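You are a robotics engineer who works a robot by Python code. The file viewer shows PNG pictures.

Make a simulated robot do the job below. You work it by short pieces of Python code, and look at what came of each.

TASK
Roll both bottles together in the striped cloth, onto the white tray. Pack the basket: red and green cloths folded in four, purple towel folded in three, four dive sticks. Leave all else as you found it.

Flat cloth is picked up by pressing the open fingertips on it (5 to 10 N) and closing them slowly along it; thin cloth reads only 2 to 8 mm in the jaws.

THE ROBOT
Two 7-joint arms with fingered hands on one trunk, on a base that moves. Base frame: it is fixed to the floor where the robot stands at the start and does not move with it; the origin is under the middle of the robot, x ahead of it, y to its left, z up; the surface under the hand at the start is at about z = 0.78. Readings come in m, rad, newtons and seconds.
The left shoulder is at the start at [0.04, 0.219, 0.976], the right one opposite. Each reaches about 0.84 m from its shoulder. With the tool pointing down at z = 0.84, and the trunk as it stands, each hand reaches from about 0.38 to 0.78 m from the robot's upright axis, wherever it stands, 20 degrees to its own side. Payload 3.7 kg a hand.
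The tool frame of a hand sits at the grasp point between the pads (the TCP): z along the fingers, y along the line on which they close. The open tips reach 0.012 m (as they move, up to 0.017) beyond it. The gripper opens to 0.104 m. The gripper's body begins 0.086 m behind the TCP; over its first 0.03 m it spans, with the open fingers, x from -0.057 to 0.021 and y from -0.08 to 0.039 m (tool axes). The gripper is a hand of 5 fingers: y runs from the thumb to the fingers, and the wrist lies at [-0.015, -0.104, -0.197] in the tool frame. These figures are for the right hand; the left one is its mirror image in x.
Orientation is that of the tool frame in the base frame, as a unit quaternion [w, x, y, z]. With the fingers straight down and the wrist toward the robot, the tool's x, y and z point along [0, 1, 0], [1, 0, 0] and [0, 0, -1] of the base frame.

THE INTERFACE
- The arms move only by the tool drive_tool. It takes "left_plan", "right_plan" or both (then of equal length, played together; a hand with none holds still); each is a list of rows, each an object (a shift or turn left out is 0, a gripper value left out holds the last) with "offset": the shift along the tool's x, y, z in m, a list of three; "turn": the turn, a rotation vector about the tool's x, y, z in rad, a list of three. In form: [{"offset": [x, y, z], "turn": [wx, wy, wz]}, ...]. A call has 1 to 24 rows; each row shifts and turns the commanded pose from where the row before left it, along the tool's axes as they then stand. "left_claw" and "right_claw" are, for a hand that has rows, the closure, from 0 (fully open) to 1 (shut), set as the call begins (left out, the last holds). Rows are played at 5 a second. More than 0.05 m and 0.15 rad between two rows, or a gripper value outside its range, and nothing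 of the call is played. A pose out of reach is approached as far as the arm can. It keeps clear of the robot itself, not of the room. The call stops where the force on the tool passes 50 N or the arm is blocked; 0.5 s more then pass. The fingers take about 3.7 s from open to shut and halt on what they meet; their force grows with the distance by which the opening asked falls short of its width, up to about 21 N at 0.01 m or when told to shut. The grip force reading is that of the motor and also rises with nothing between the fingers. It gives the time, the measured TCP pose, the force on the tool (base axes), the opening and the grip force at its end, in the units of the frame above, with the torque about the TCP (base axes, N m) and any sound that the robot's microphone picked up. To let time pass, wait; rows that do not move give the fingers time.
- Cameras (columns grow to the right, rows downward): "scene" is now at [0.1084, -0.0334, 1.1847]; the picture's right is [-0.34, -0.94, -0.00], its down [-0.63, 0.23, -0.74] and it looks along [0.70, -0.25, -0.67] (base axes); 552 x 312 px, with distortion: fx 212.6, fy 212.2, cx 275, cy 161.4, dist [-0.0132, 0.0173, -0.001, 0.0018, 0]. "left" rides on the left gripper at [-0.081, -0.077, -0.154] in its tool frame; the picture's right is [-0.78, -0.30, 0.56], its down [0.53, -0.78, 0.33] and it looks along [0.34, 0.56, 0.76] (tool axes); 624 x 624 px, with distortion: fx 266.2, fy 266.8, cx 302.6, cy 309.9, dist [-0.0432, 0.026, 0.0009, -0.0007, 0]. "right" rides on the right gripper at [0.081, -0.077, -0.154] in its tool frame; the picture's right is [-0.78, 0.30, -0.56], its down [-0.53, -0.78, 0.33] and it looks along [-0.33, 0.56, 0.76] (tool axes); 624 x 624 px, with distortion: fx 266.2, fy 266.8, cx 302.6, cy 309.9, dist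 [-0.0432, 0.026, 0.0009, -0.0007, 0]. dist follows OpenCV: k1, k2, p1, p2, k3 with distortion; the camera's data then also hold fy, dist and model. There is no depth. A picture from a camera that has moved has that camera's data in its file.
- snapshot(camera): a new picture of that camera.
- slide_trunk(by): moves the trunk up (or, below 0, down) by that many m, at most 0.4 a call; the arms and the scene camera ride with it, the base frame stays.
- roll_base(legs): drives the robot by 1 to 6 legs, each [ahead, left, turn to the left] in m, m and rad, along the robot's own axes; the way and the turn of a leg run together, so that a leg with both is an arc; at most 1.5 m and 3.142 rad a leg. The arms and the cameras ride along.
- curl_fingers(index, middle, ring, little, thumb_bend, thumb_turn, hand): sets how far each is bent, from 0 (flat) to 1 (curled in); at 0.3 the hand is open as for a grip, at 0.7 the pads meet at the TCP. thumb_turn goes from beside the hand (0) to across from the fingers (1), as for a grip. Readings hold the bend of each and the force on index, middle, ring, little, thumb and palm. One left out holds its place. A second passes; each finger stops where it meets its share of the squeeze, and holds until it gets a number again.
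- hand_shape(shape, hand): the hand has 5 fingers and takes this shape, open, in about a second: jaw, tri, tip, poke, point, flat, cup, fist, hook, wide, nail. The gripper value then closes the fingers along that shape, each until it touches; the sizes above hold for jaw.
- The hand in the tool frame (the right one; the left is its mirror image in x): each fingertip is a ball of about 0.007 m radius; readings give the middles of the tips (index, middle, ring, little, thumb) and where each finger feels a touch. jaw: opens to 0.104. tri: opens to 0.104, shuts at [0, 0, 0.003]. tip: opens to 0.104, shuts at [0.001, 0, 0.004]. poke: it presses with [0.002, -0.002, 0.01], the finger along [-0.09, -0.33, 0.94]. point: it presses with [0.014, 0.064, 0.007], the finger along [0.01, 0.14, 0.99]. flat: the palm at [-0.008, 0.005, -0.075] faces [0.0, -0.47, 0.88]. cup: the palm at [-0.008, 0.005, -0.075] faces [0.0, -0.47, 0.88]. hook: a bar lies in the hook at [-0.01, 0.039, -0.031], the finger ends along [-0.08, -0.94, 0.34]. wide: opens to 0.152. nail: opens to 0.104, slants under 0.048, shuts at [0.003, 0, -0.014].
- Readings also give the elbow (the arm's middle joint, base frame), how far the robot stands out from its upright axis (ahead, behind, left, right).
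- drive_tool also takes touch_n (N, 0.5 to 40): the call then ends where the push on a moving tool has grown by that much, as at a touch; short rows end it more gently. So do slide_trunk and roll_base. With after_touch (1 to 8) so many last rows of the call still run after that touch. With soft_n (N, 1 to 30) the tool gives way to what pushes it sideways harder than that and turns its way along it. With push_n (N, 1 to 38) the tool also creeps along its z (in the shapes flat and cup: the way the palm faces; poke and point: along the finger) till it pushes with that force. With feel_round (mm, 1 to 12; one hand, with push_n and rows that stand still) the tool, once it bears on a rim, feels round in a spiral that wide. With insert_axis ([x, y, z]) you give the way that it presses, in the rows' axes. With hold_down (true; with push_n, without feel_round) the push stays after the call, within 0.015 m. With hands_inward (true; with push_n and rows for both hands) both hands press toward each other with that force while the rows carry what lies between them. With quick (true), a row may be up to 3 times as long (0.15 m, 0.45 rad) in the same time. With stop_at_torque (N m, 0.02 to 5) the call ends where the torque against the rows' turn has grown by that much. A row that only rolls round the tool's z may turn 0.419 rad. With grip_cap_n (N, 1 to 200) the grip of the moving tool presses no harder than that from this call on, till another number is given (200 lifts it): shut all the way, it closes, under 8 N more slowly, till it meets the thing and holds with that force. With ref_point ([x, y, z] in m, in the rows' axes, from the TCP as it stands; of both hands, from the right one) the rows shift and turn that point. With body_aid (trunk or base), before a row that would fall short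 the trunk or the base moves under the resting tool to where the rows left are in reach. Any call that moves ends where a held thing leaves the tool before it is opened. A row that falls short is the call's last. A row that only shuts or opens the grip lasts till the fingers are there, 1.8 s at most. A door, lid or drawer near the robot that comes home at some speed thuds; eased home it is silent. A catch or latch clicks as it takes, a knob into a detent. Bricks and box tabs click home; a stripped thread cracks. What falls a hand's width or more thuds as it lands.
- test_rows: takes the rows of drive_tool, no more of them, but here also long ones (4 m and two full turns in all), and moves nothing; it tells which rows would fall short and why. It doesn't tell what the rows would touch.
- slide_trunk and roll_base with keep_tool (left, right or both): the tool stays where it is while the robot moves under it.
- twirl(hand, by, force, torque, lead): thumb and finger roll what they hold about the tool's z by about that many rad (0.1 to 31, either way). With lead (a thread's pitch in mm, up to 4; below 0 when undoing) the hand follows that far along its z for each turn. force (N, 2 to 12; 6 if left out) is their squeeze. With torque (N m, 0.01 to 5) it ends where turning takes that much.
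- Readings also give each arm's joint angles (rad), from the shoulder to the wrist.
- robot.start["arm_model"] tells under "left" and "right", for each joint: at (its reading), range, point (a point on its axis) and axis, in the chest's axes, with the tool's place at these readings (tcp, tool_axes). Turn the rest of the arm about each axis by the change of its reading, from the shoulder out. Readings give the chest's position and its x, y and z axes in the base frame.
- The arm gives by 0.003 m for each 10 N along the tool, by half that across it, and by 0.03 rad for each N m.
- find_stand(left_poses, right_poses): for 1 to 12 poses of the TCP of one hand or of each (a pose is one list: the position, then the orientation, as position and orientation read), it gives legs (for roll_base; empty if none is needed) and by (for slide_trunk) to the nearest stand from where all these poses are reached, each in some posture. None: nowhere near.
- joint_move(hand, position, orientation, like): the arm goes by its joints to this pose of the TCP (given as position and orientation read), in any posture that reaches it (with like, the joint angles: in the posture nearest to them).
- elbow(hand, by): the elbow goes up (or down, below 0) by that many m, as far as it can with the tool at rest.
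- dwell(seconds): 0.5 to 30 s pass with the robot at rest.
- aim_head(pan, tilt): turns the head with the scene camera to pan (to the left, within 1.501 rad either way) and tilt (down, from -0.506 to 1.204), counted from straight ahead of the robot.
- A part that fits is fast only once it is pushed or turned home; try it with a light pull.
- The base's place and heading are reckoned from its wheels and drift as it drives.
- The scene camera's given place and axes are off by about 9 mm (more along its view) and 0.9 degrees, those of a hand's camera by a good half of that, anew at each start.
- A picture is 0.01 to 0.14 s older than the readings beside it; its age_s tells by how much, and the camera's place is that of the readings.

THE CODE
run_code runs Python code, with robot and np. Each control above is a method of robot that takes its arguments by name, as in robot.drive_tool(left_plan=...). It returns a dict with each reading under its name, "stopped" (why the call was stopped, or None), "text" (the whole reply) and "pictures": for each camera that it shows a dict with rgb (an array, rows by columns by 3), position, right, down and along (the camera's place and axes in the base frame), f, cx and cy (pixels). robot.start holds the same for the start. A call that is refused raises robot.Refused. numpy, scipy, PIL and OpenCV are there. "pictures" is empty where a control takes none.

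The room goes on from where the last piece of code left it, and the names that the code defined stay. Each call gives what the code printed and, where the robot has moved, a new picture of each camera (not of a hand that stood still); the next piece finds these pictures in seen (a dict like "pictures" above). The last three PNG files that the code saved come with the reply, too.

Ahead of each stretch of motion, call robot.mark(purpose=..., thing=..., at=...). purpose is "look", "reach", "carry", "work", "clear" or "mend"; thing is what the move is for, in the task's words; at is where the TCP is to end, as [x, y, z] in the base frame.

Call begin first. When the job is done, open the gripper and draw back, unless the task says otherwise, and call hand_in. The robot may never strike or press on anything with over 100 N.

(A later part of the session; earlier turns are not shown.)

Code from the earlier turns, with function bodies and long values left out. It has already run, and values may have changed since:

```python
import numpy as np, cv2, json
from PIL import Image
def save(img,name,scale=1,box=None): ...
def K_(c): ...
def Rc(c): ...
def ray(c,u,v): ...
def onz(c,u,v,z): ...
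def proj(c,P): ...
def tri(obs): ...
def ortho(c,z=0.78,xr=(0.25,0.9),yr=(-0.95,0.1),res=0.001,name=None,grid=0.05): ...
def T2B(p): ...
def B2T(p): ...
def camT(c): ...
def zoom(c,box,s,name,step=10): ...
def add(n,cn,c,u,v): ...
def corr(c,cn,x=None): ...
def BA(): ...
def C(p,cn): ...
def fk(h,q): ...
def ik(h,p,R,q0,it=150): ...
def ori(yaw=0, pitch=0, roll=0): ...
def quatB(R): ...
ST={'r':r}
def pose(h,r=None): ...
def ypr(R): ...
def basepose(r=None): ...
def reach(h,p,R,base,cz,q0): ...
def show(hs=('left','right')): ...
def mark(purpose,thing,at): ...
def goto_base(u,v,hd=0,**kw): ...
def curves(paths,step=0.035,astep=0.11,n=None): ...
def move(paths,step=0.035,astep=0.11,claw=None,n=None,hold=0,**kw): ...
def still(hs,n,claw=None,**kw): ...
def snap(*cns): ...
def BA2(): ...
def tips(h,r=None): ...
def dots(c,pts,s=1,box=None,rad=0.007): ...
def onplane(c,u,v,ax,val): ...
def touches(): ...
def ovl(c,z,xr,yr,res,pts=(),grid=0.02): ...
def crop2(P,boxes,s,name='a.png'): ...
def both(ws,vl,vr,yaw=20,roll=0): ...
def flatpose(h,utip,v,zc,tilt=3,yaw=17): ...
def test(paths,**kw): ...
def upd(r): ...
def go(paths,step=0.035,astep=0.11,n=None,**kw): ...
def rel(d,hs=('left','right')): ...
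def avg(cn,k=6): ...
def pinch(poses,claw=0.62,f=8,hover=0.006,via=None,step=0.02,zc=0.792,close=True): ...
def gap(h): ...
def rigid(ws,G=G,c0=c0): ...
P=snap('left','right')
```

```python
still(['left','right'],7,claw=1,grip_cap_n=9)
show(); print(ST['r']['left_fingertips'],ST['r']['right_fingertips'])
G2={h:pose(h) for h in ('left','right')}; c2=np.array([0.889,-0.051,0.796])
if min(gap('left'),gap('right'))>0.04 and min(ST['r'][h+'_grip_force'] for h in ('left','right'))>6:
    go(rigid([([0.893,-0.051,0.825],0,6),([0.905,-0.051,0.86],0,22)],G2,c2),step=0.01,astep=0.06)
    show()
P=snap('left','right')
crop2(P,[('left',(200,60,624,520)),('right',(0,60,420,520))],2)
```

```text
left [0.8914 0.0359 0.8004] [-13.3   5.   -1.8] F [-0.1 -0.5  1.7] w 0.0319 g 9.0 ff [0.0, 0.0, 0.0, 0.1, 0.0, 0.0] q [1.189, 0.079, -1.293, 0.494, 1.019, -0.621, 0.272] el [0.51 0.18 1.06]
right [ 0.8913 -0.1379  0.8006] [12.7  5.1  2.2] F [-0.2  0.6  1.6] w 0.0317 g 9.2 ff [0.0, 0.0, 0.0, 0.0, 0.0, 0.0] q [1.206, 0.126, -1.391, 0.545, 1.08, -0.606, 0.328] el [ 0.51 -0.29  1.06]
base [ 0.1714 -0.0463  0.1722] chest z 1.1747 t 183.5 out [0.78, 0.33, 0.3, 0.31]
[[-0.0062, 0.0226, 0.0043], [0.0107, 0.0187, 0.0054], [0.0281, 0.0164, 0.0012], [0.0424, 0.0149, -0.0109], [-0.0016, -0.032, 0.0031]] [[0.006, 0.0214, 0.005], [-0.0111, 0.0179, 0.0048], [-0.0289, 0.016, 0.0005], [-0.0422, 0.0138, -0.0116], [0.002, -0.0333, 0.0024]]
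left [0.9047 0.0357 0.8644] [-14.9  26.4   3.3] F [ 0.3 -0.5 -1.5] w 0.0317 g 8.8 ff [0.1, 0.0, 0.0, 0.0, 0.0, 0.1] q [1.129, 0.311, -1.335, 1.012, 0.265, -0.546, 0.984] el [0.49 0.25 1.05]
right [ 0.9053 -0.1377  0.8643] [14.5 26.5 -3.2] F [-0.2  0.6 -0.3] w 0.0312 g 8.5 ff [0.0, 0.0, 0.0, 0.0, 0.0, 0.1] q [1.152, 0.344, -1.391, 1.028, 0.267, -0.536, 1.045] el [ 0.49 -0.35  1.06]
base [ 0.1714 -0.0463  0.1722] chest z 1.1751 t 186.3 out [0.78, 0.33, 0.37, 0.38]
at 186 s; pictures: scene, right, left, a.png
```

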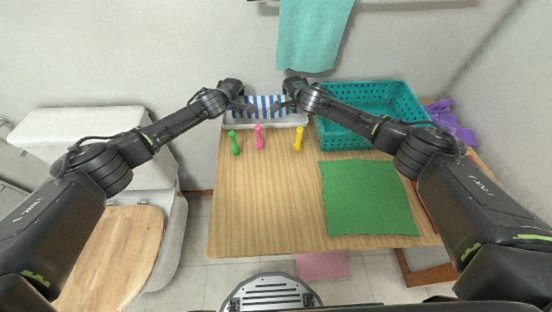

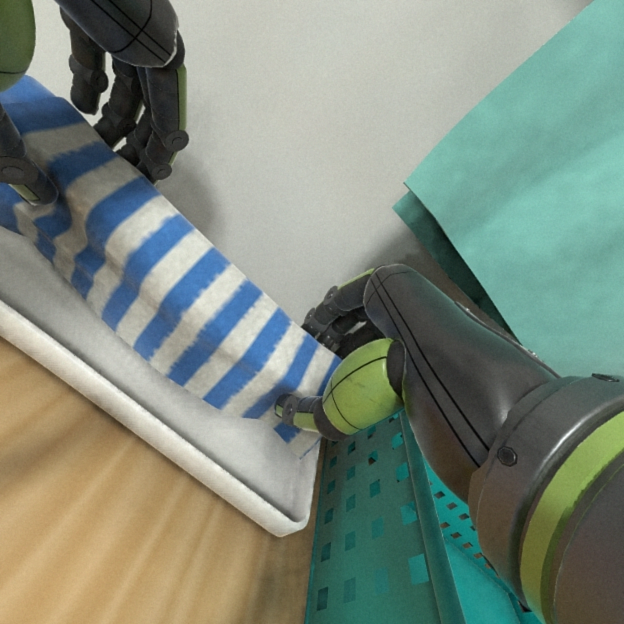

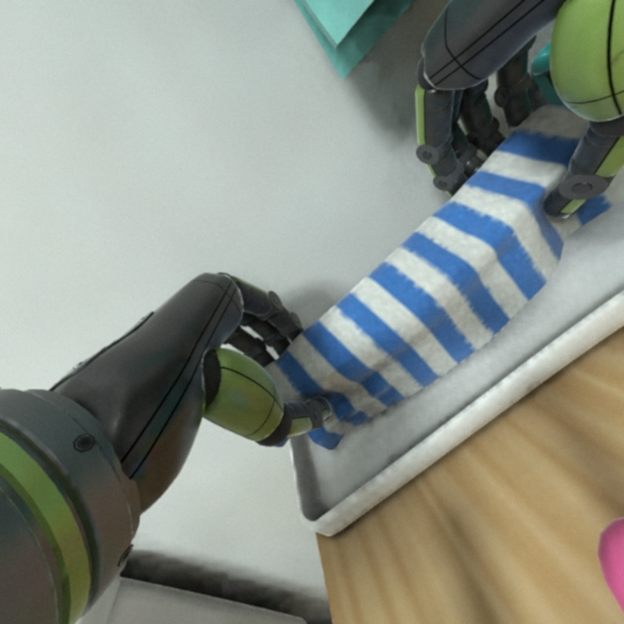

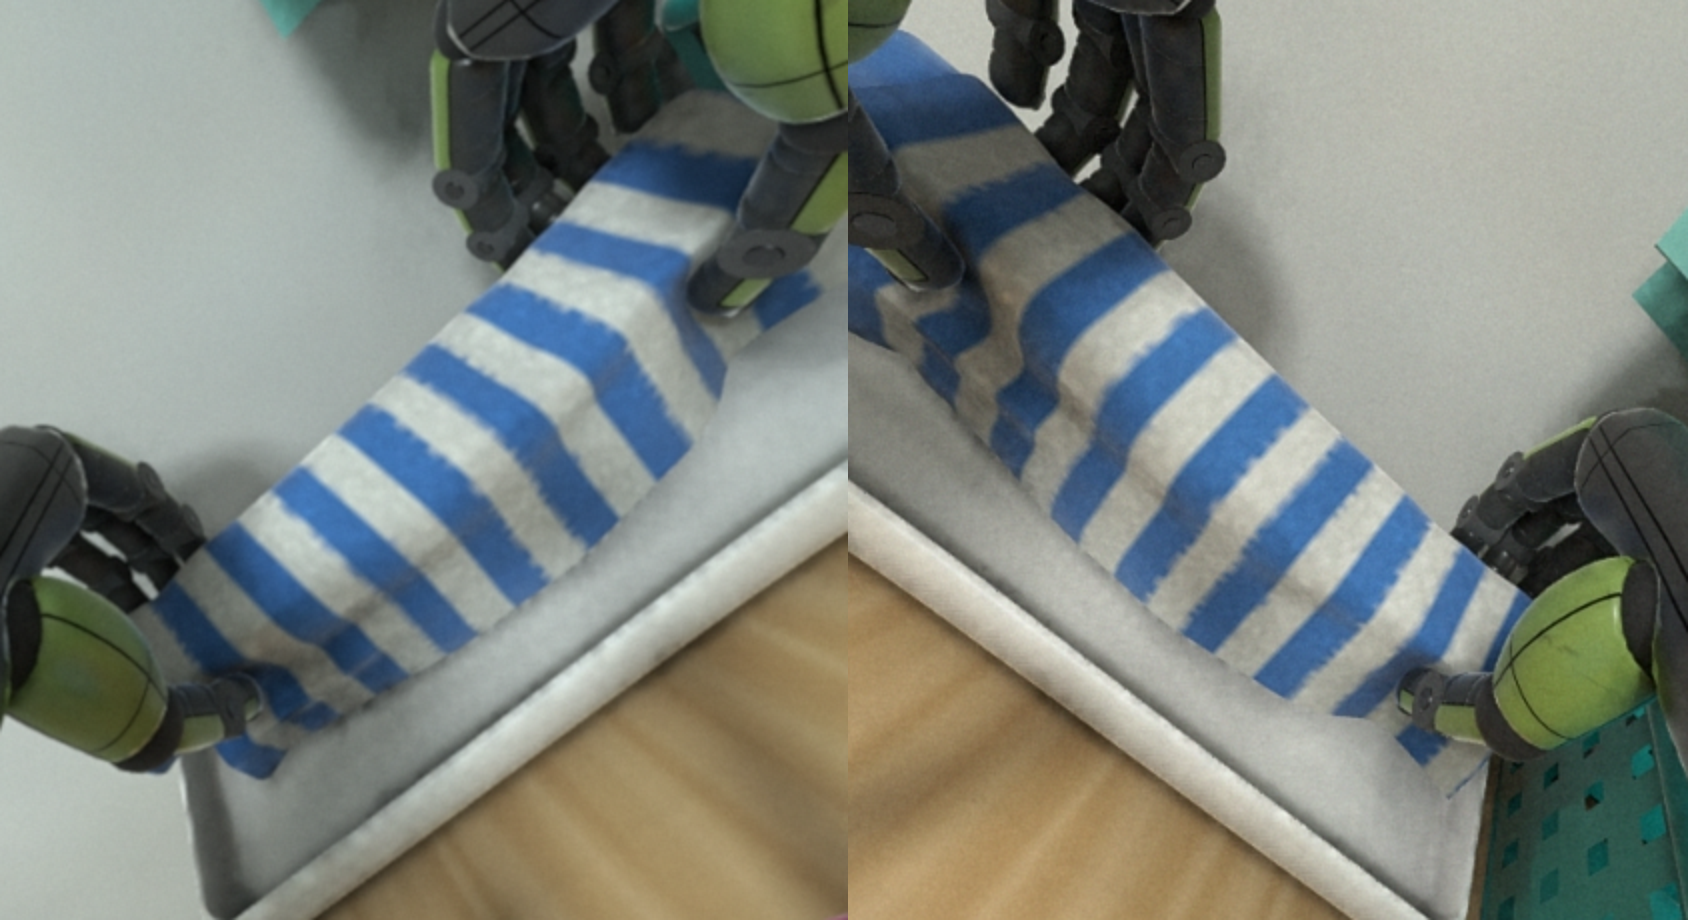

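```python
L,Rr=C(P,'left'),C(P,'right')
for a,b in [((657,477),(1257,678)),((692,445),(1292,697)),((588,548),(1183,632)),((515,605),(1115,572)),((447,652),(1052,515)),((478,630),(1077,540))]:
    print(tri([(L,200+a[0]/2,60+a[1]/2),(Rr,(b[0]-848)/2,60+b[1]/2)]))
print(tips('left')[4],tips('right')[4])
```

```text
(array([ 0.875 , -0.1049,  0.8059]), [0.000923395899463443, 0.0009233958994635009])
(array([ 0.8759, -0.1185,  0.8073]), [0.00026262925018918015, 0.00026262925018918427])
(array([ 0.8751, -0.0757,  0.8002]), [0.0007724569168675248, 0.0007724569168673642])
(array([ 0.8753, -0.0459,  0.8013]), [0.00035545079444794736, 0.00035545079444778115])
(array([ 0.8777, -0.0183,  0.8009]), [0.0005613849212818223, 0.0005613849212818288])
(array([ 0.8735, -0.031 ,  0.8047]), [0.0007724058122931286, 0.0007724058122930256])
[0.878  0.0413 0.8473] [ 0.877  -0.1431  0.8472]
at 186 s; pictures: none, as the robot has not moved
```

```python
go(rigid([([0.917,-0.050,0.848],0,23),([0.914,-0.050,0.836],0,22),([0.897,-0.050,0.829],0,16),([0.885,-0.050,0.821],0,8),([0.887,-0.050,0.810],0,4)],G2,c2),step=0.007,astep=0.06)
P=snap('left','right')
crop2(P,[('left',(200,60,624,520)),('right',(0,60,420,520))],2,'b.png')
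go(rigid([([0.889,-0.050,0.796],0,2)],G2,c2),step=0.005,touch_n=3)
show()
P=snap('left','right')
crop2(P,[('left',(200,60,624,520)),('right',(0,60,420,520))],2)
```

```text
STOPPED: stopped in row 3 (left hand): the force on the tool changed by as much as was asked; the commanded pose now li
left [0.8913 0.0367 0.8049] [-13.3   7.1  -1.2] F [ 0.1 -0.6  0. ] w 0.0315 g 8.8 ff [0.0, 0.1, 0.0, 0.0, 0.0, 0.0] q [1.208, 0.14, -1.426, 0.611, 1.005, -0.586, 0.426] el [0.51 0.2  1.07]
right [ 0.8911 -0.1364  0.8036] [12.7  7.1  1.6] F [-0.3  0.1  0.2] w 0.0315 g 9.0 ff [0.0, 0.1, 0.0, 0.1, 0.1, 0.0] q [1.222, 0.169, -1.491, 0.637, 1.04, -0.569, 0.469] el [ 0.51 -0.3   1.07]
base [ 0.1714 -0.0463  0.1722] chest z 1.1752 t 190.5 out [0.78, 0.33, 0.31, 0.32]
at 191 s; pictures: scene, right, left, b.png, a.png
```

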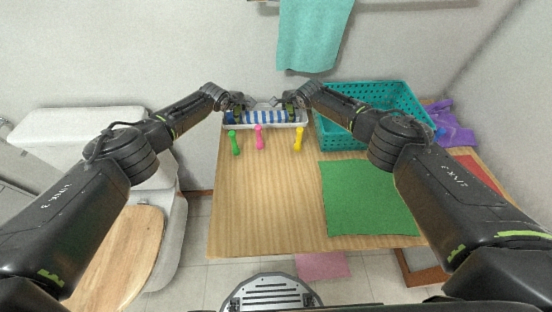

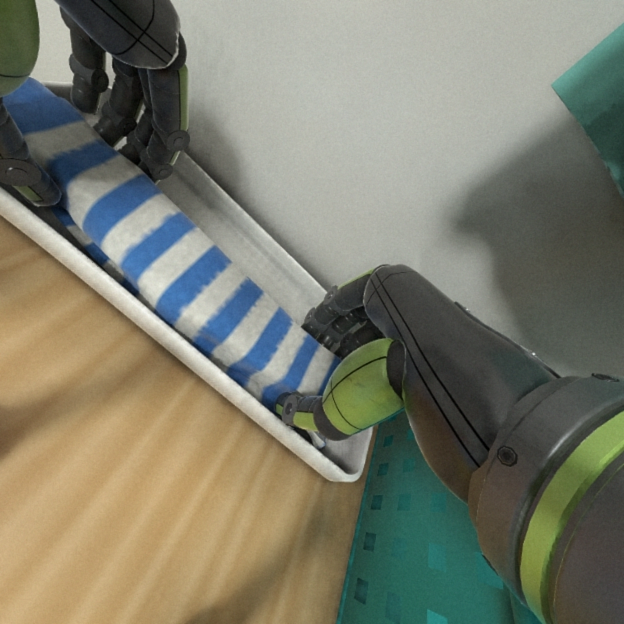

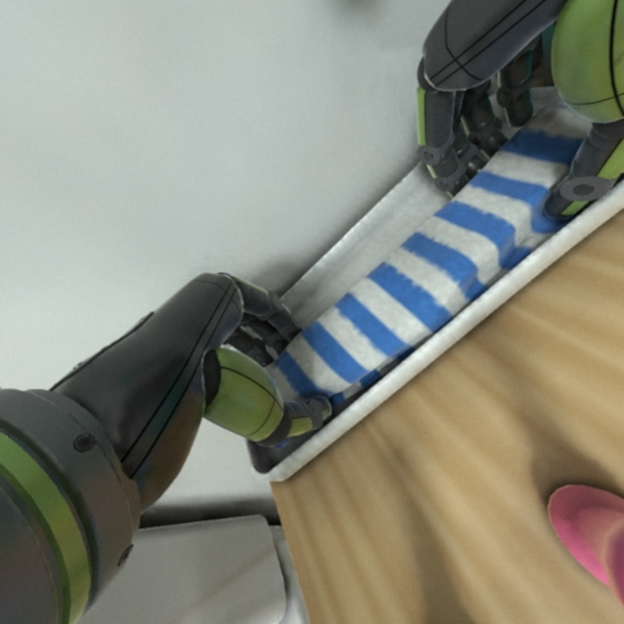

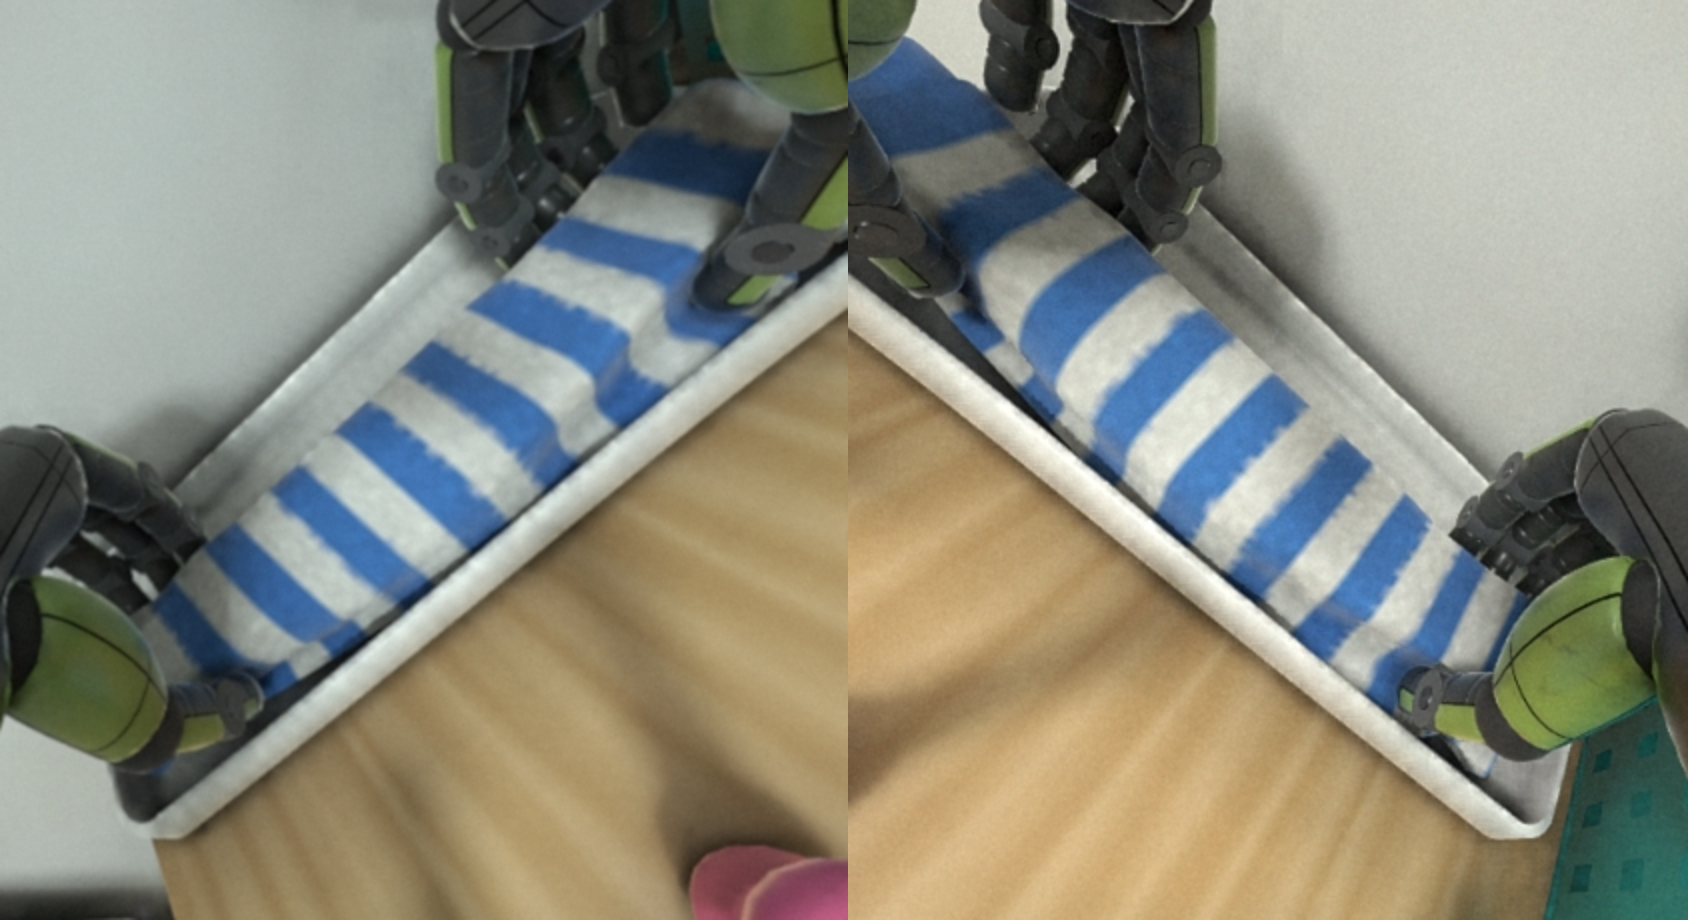

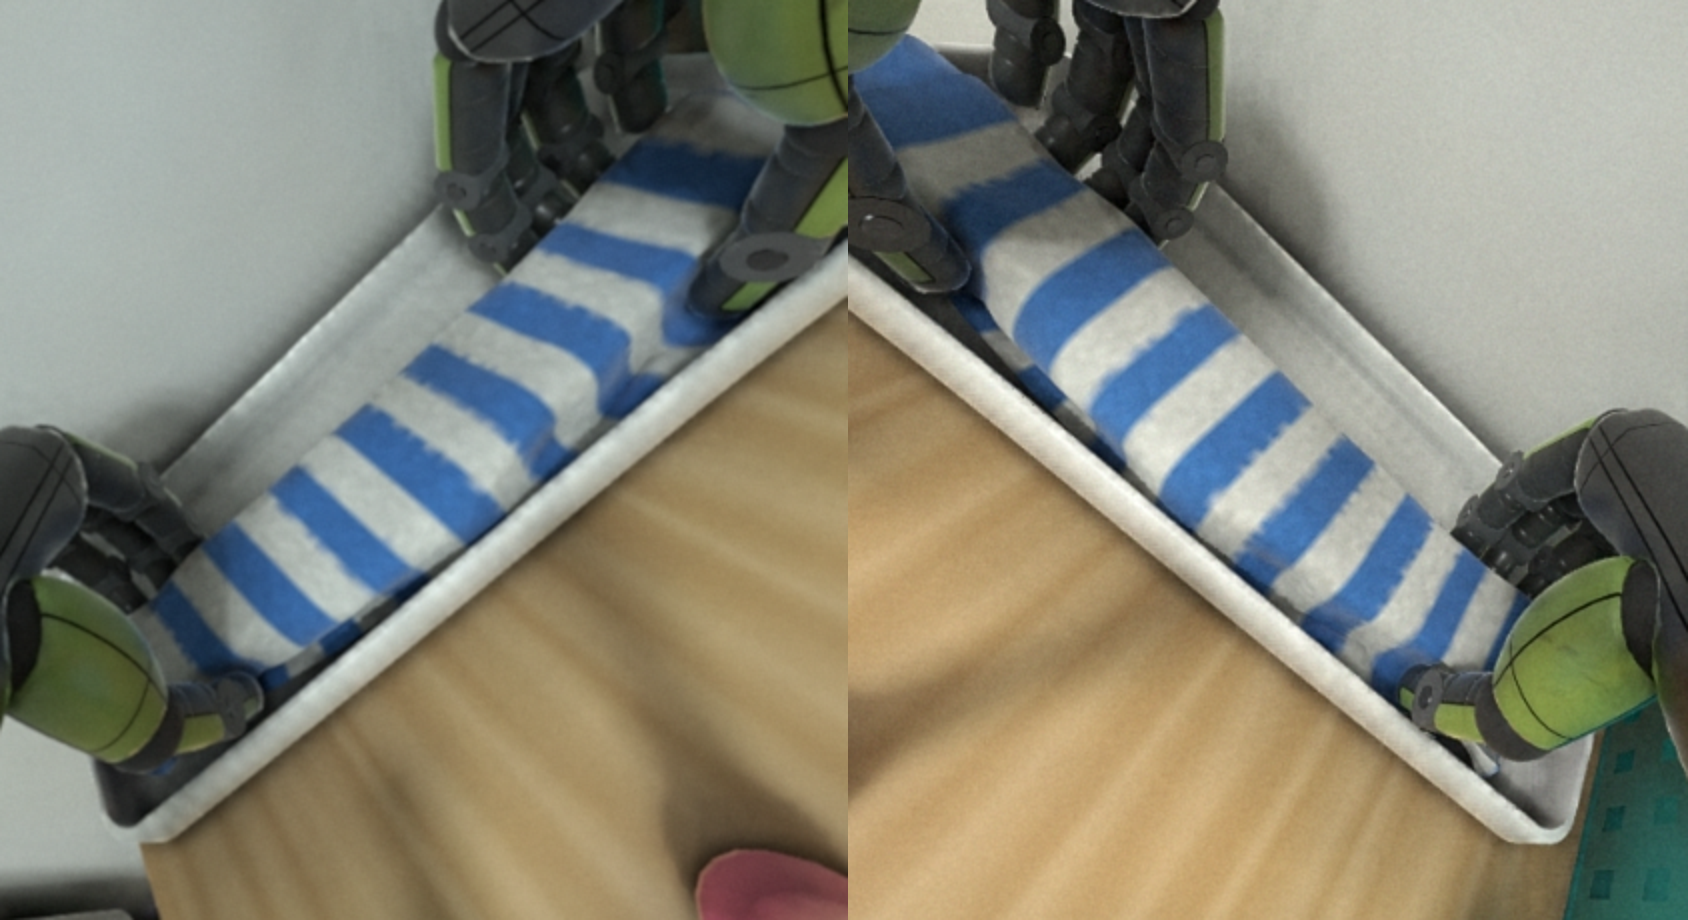

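```python
mark('clear','roll on the tray',[0.87,-0.138,0.87])
go(rel([-0.003,0,0.0]),n=2,hold=3,claw=0.49,grip_cap_n=200)
show()
pl,Rl=pose('left'); pr,Rr_=pose('right')
go({'left':[([0.887,0.037,0.835],ori(-13,8,-1)),([0.87,0.037,0.875],ori(-13,10,0))],'right':[([0.887,-0.137,0.835],ori(13,8,1)),([0.87,-0.137,0.875],ori(13,10,0))]},step=0.01)
P=snap('left','right')
crop2(P,[('left',(200,60,624,520)),('right',(0,60,420,520))],2)
Image.fromarray(np.vstack([ovl(C(P,h),0.80,(0.80,1.0),(-0.26,0.14),0.0004) for h in ('left','right')])).save('b.png')
```

```text
left [0.8881 0.0374 0.8053] [-13.2   7.2  -1.1] F [ 0.3  0.1 -0.2] w 0.0524 g 0.1 ff [0.0, 0.1, 0.0, 0.1, 0.0, 0.0] q [1.204, 0.159, -1.433, 0.651, 0.981, -0.593, 0.461] el [0.51 0.2  1.06]
right [ 0.8869 -0.1366  0.8035] [12.7  7.2  1.6] F [-0.4  0.  -0.3] w 0.0532 g 0.0 ff [0.0, 0.0, 0.0, 0.0, 0.0, 0.1] q [1.22, 0.194, -1.499, 0.688, 1.005, -0.578, 0.518] el [ 0.51 -0.31  1.07]
base [ 0.1714 -0.0463  0.1722] chest z 1.1752 t 192.2 out [0.78, 0.33, 0.32, 0.32]
at 195 s; pictures: scene, right, left, a.png, b.png
```

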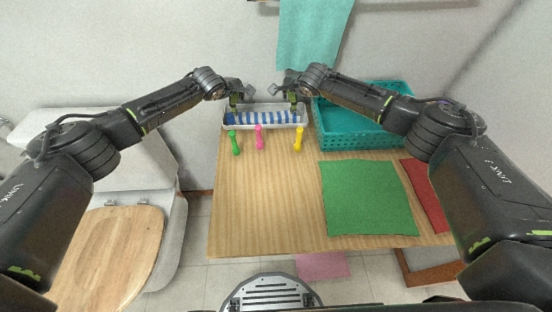

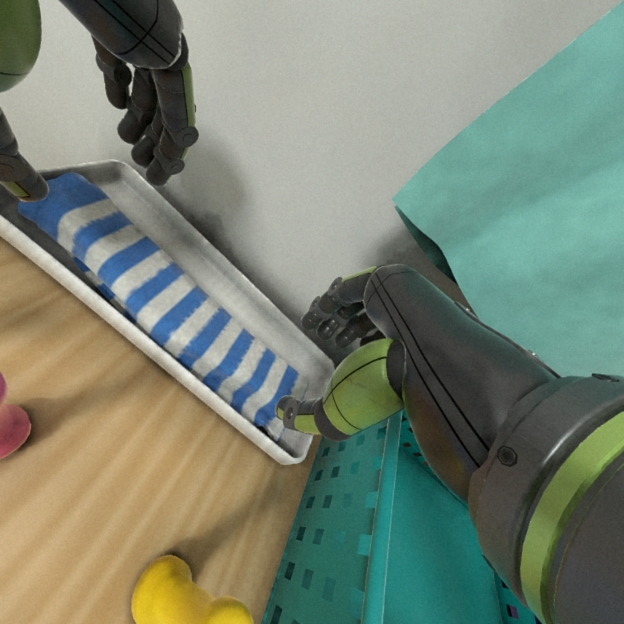

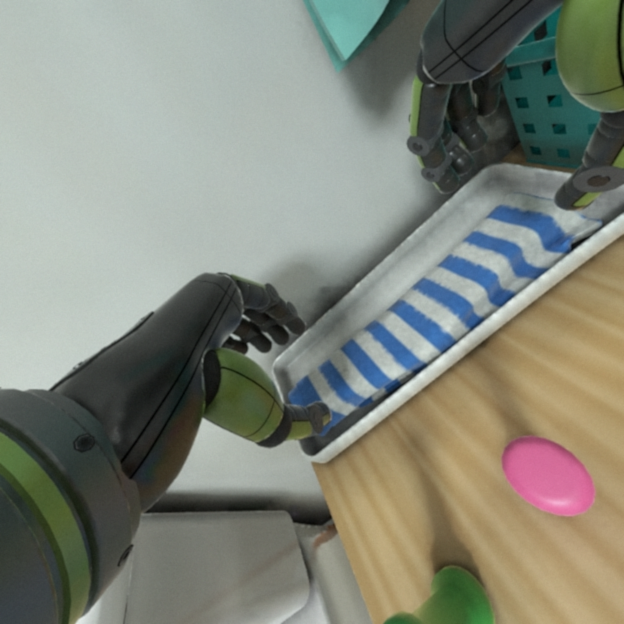

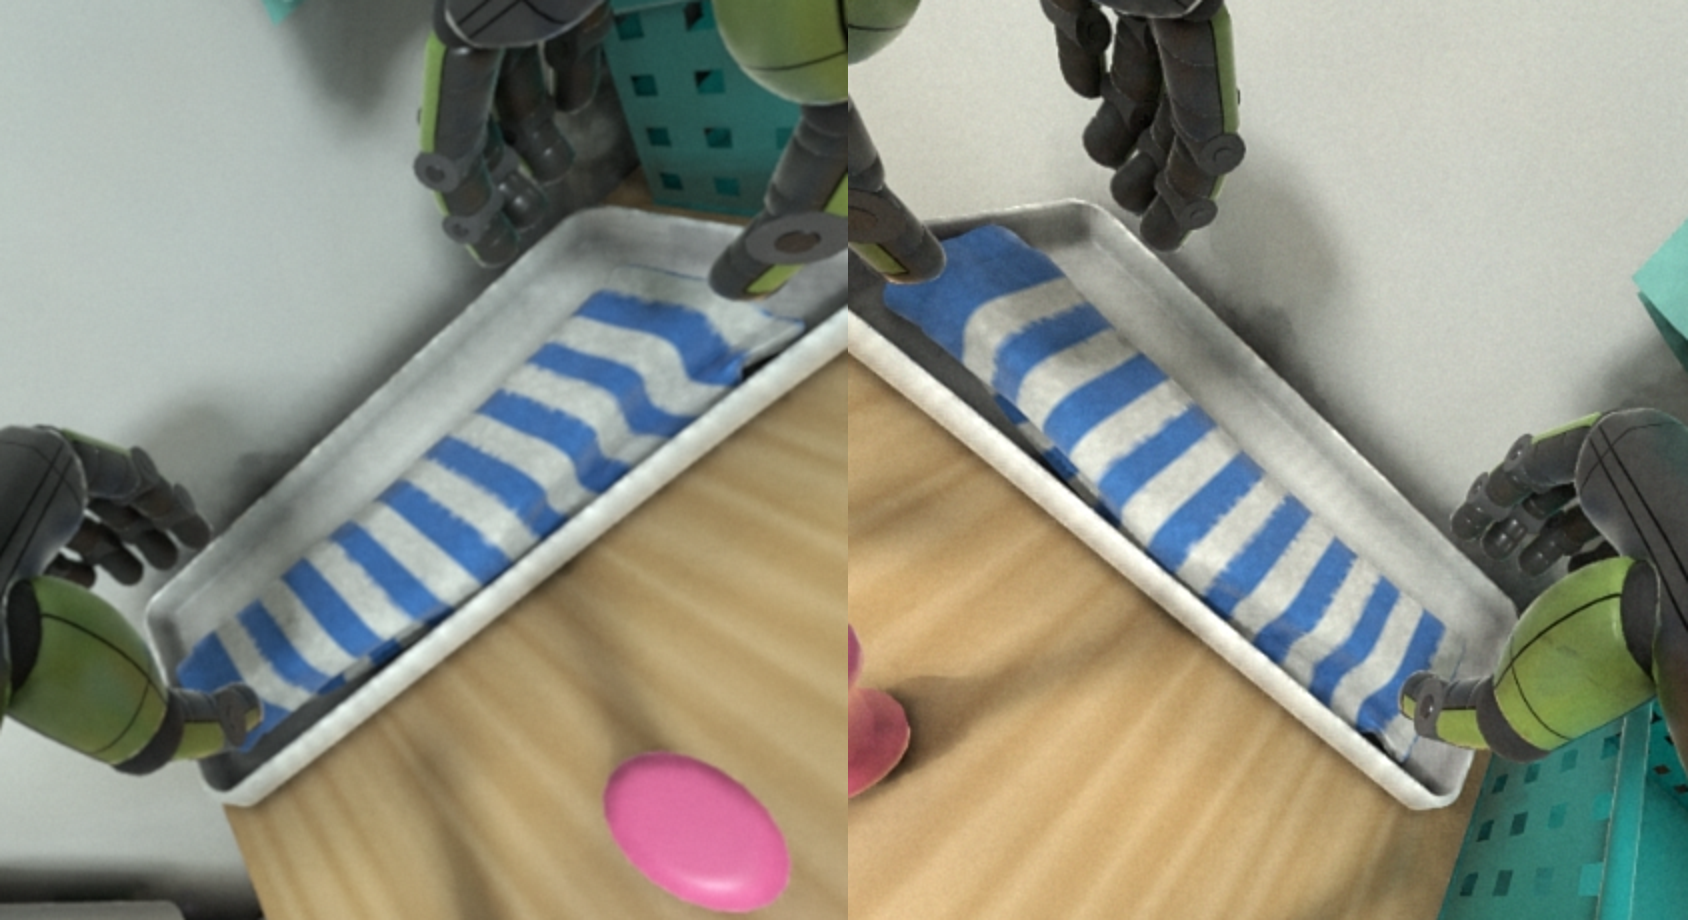

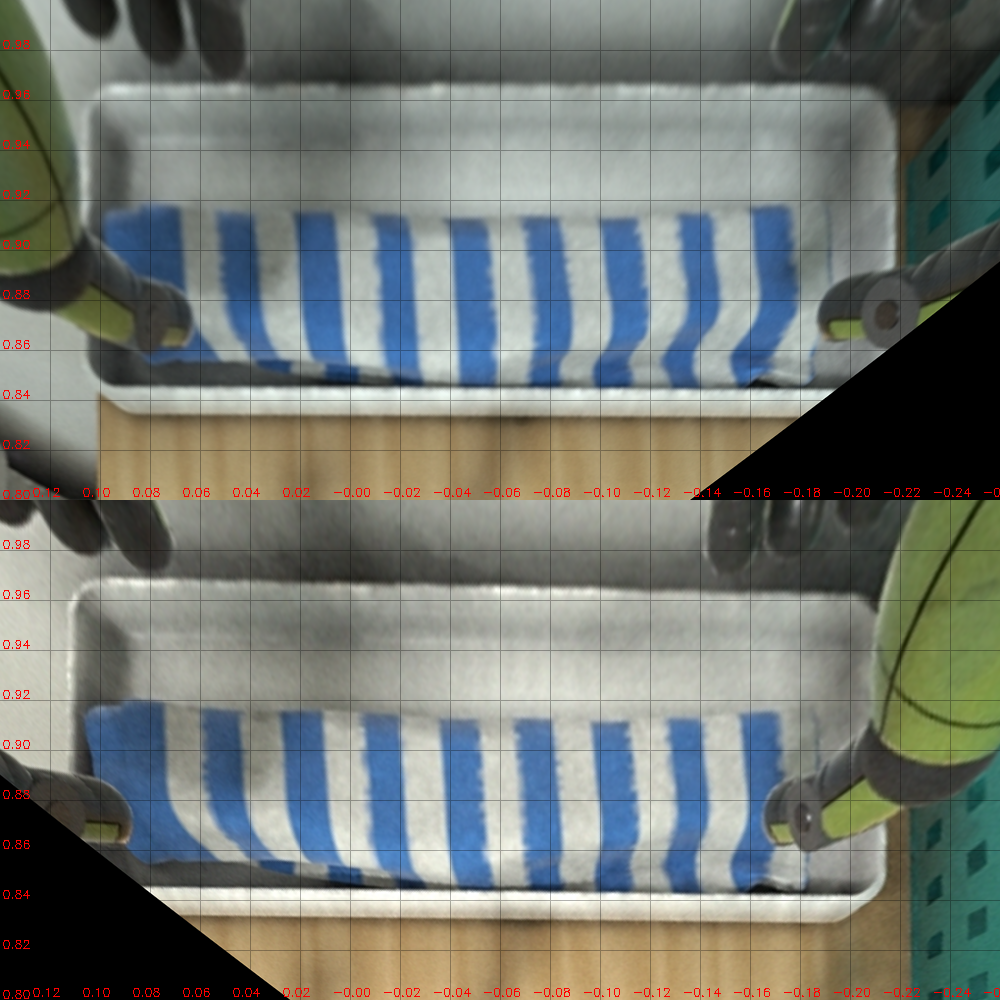

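```python
mark('reach','green cloth',[0.553,-0.435,0.792])
go({'left':[([0.825,0.03,0.925],ori(-13,8,0)),([0.70,-0.03,0.935],ori(-12,3,0)),([0.61,-0.10,0.885],ori(-12,0,0))],
    'right':[([0.825,-0.145,0.925],ori(13,8,0)),([0.69,-0.21,0.935],ori(11,3,0)),([0.61,-0.29,0.885],ori(9,0,0))]},step=0.03,claw=0.47)
goto_base(0.115,-0.19,0)
upd(robot.aim_head(pan=-0.2,tilt=0.95))
show()
P=snap('left','right'); P['scene']=avg('scene')
ortho(C(P,'scene'),z=0.779,xr=(0.35,1.0),yr=(-0.85,0.15),res=0.0008,name='a.png')
tp=np.vstack([tips('left'),tips('right')])
Image.fromarray(np.vstack([ovl(C(P,h),0.779,(0.40,0.72),(-0.54,-0.16),0.0005,tp) for h in ('left','right')])).save('b.png')
```

```text
left [ 0.5554 -0.241   0.8836] [-12.4   0.5   0.1] F [ 0.  -0.2  0.1] w 0.055 g 0.1 ff [0.0, 0.0, 0.1, 0.1, 0.1, 0.1] q [1.229, 0.246, -1.538, 1.888, 0.593, -1.517, 1.412] el [0.45 0.09 1.07]
right [ 0.5562 -0.4299  0.8842] [ 8.8 -0.1  0.2] F [-0.2  0.1 -0.2] w 0.0546 g 0.1 ff [0.0, 0.1, 0.1, 0.0, 0.1, 0.0] q [1.232, 1.199, -1.531, 2.189, 0.754, -1.031, 1.051] el [ 0.28 -0.69  1.13]
base [ 0.1172 -0.1851  0.0003] chest z 1.1761 t 201.8 out [0.51, 0.33, 0.33, 0.57]
at 202 s; pictures: scene, right, left, a.png, b.png
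```

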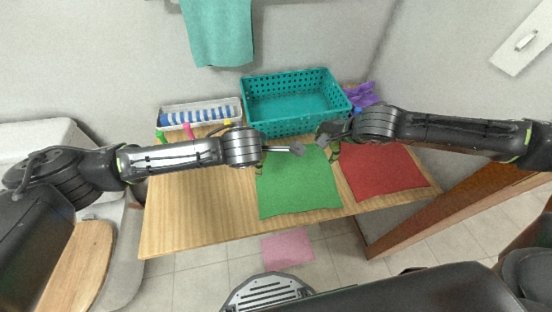

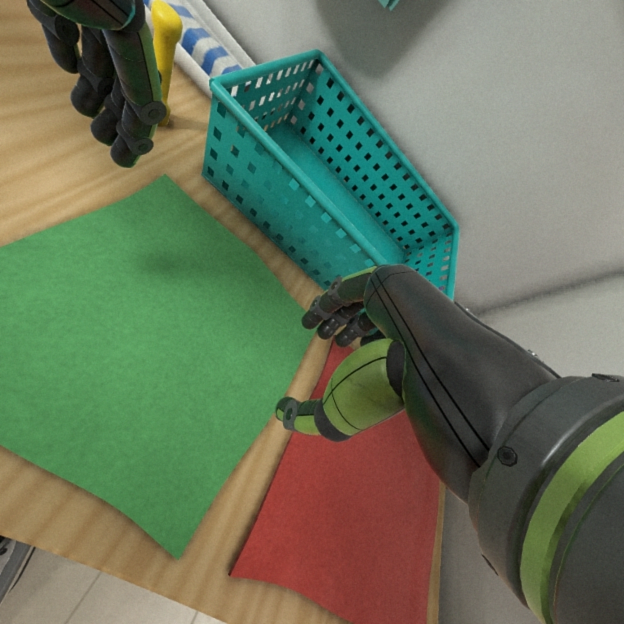

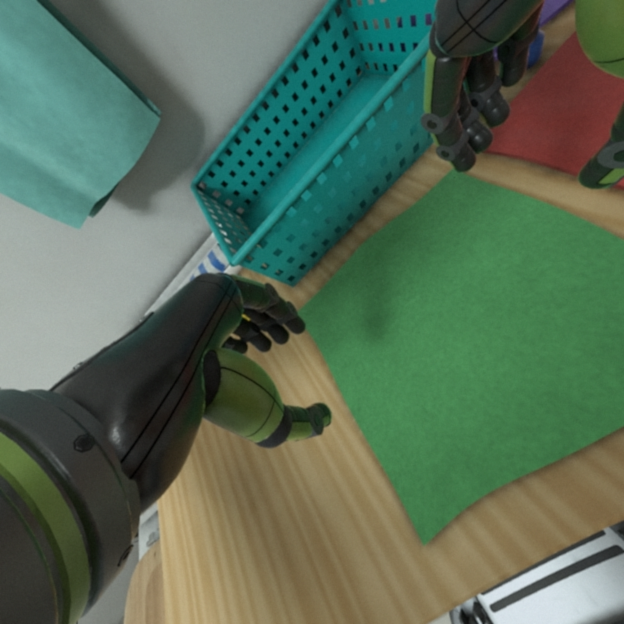

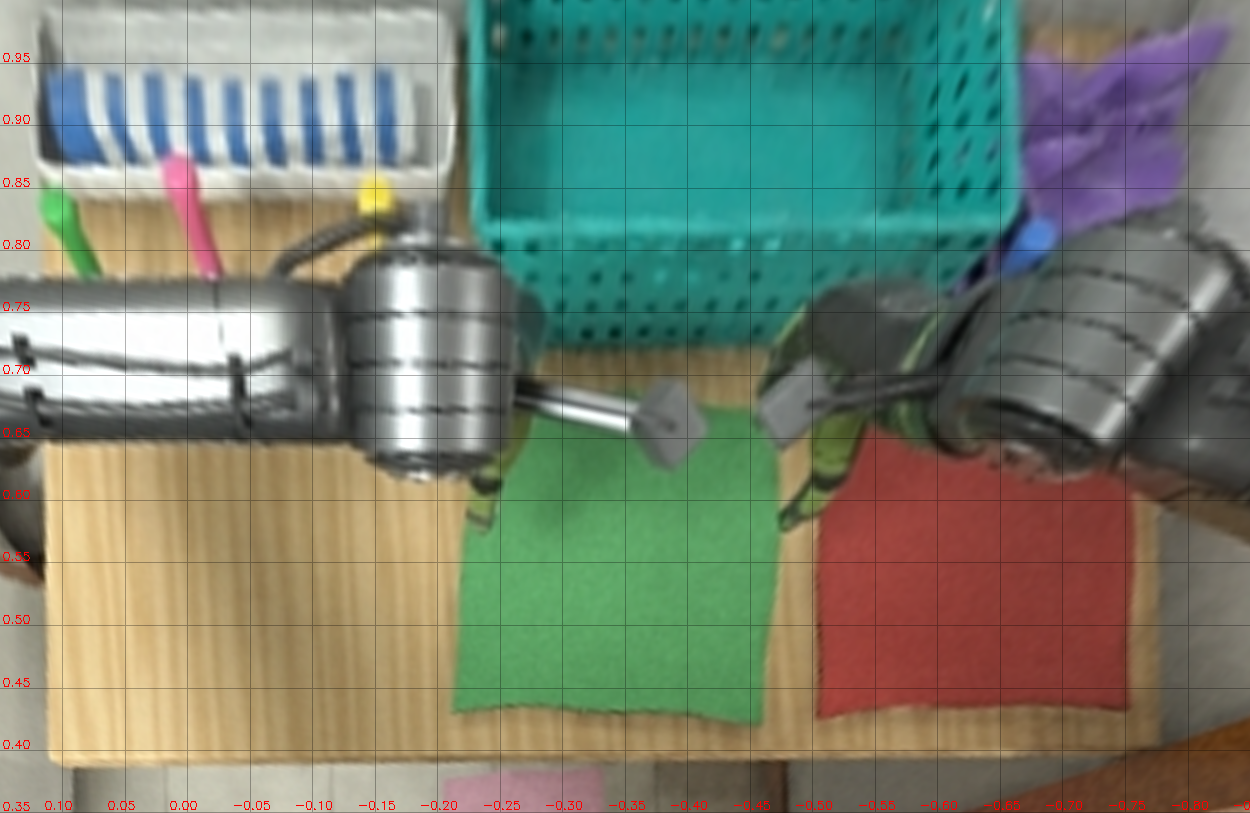

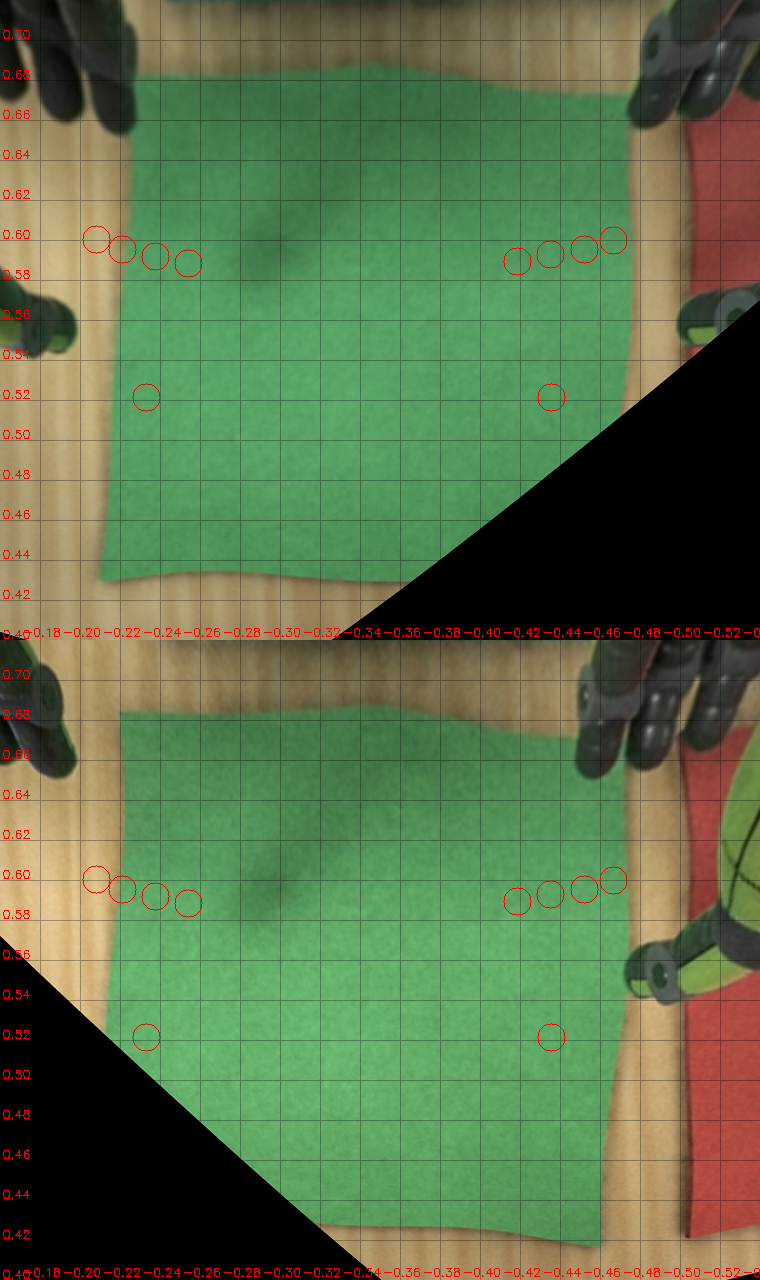

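```python
def pinch2(poses,claw=0.47,f=8,zc=0.793,cap=7,nclose=16,via=None,step=0.02,look=None):
    hs=list(poses)
    pa={h:(via[h] if via else [])+[([u,v,zc+0.022],R),([u,v,zc+0.007],R)] for h,(u,v,R) in poses.items()}
    k=len(pa[hs[0]])
    go(pa,step=[step]*(k-1)+[0.008],astep=0.1,claw=claw,grip_cap_n=200)
    go({h:[[u,v,zc+0.003]] for h,(u,v,R) in poses.items()},n=1,hold=5,push_n=f)
    if min(ST['r'][h+'_wrist_force'][2] for h in hs)<0.6*f: still(hs,3,push_n=f)
    for h in hs: print(h,'pressed',pose(h)[0],B2T(ST['r'][h+'_wrist_force']).round(1),ST['r'][h+'_width'],ST['r'][h+'_finger forces'])
    if look: ST['pre']=snap(*look)
    if nclose:
        still(hs,nclose,claw=1,push_n=f,grip_cap_n=cap)
        for h in hs: print(h,'closed',pose(h)[0],B2T(ST['r'][h+'_wrist_force']).round(1),'w',ST['r'][h+'_width'],'g',ST['r'][h+'_grip_force'],'gap',gap(h),ST['r'][h+'_fingertips'][4])
pinch2({'left':(0.558,-0.252,ori(-13,-0.3,0)),'right':(0.547,-0.438,ori(8,1.2,0))})
P=snap()
crop2(P,[('left',(240,60,624,520)),('right',(0,60,380,520))],2)
```

```text
left pressed [ 0.5579 -0.2522  0.7931] [-1.2  1.1  6.4] 0.055 [0.0, 0.1, 0.0, 0.0, 0.1, 0.1]
right pressed [ 0.5478 -0.4369  0.7951] [-0.4 -1.5  8.4] 0.0557 [0.0, 0.0, 0.0, 0.1, 0.1, 0.0]
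left closed [ 0.5572 -0.2539  0.7931] [-0.8 -3.   8.7] w 0.0037 g 6.6 gap 0.0212 [0.0, -0.0207, 0.0039]
right closed [ 0.5476 -0.4352  0.7959] [-0.4  2.2  8.7] w 0.0 g 6.5 gap 0.0186 [-0.0002, -0.0171, 0.0038]
at 212 s; pictures: scene, right, left, a.png
```

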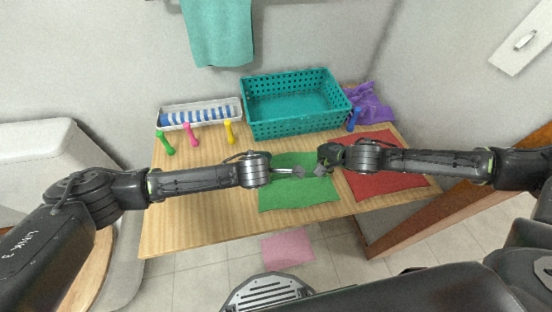

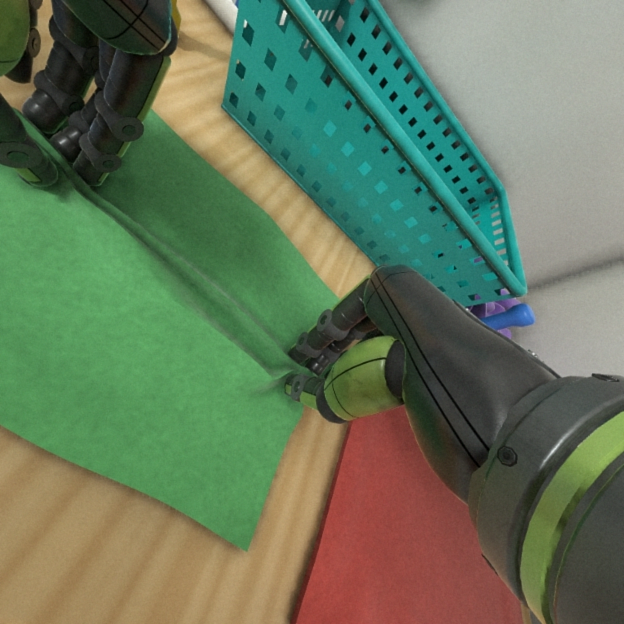

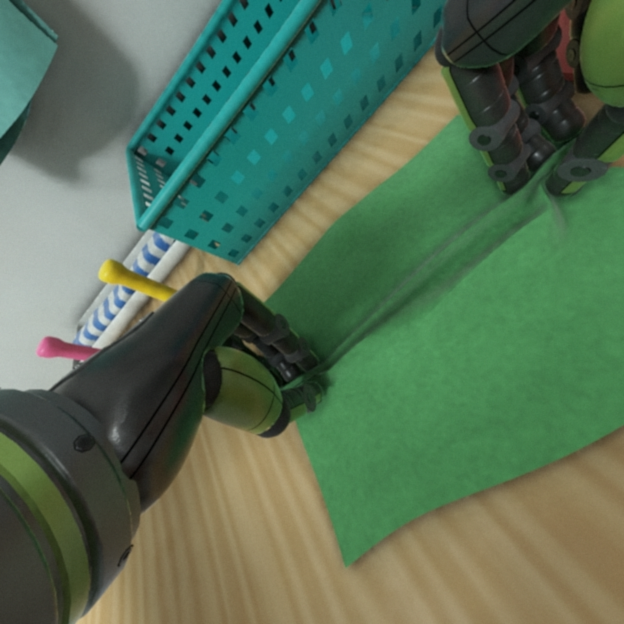

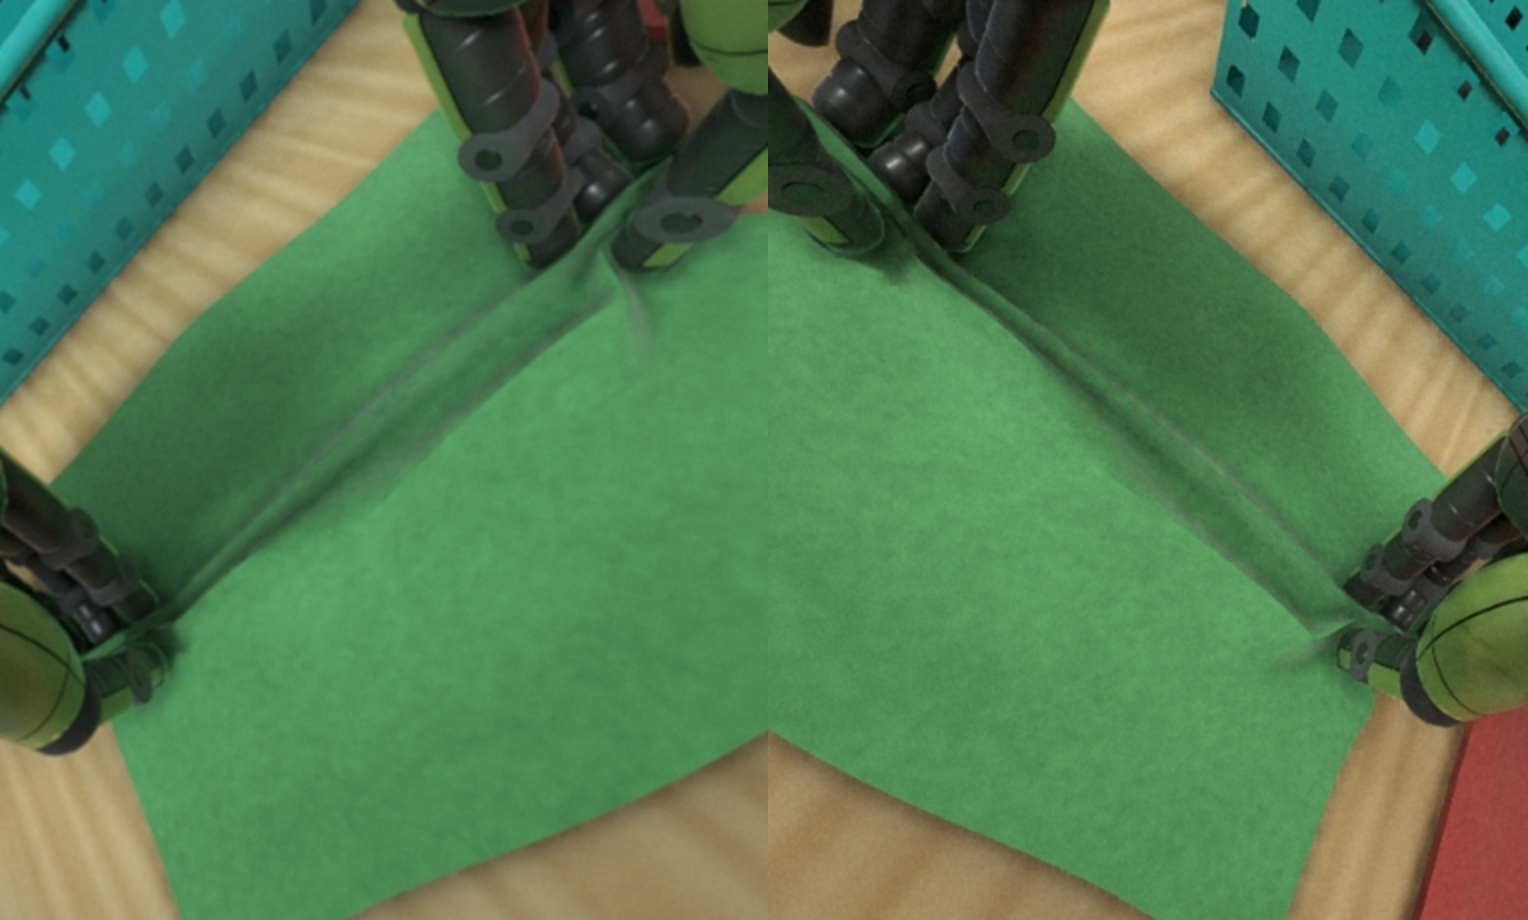

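```python
tp=np.vstack([tips('left'),tips('right')])
Image.fromarray(np.hstack([ovl(C(P,h),0.779,(0.40,0.72),(-0.54,-0.16),0.0005,tp) for h in ('left','right')])).save('b.png')
mark('work','green cloth, first fold',[0.60,-0.13,0.915])
go({'left':[[0.555,-0.255,0.83],([0.555,-0.25,0.885],ori(-11,0,0)),([0.57,-0.16,0.915],ori(-10.5,0,0)),[0.59,0.045,0.915]],
    'right':[[0.548,-0.437,0.83],([0.552,-0.432,0.885],ori(10,0,0)),([0.57,-0.342,0.915],ori(10.5,0,0)),[0.59,-0.137,0.915]]},step=[0.012,0.018,0.025,0.025],grip_cap_n=11)
show(); print(gap('left'),gap('right'))
P=snap()
crop2(P,[('left',(200,60,624,624)),('right',(0,60,424,624))],2)
```

```text
left [0.5914 0.0477 0.9105] [-10.6  -0.2  -0.1] F [ 0.6 -1.9 -1. ] w 0.0007 g 10.9 ff [0.1, 0.1, 0.0, 0.0, 0.1, 0.0] q [1.216, 1.11, -1.382, 2.082, 0.878, -1.096, 0.908] el [0.31 0.31 1.12]
right [ 0.5898 -0.136   0.909 ] [10.1 -0.3 -0.2] F [-0.5  1.9 -0.2] w 0.0 g 10.4 ff [0.1, 0.1, 0.0, 0.0, 0.0, 0.1] q [1.293, 0.243, -1.489, 1.796, 0.682, -1.501, 1.353] el [ 0.46 -0.46  1.09]
base [ 0.1172 -0.1851  0.0003] chest z 1.1759 t 216.1 out [0.52, 0.33, 0.56, 0.33]
0.0188 0.0179
at 216 s; pictures: scene, right, left, b.png, a.png
```

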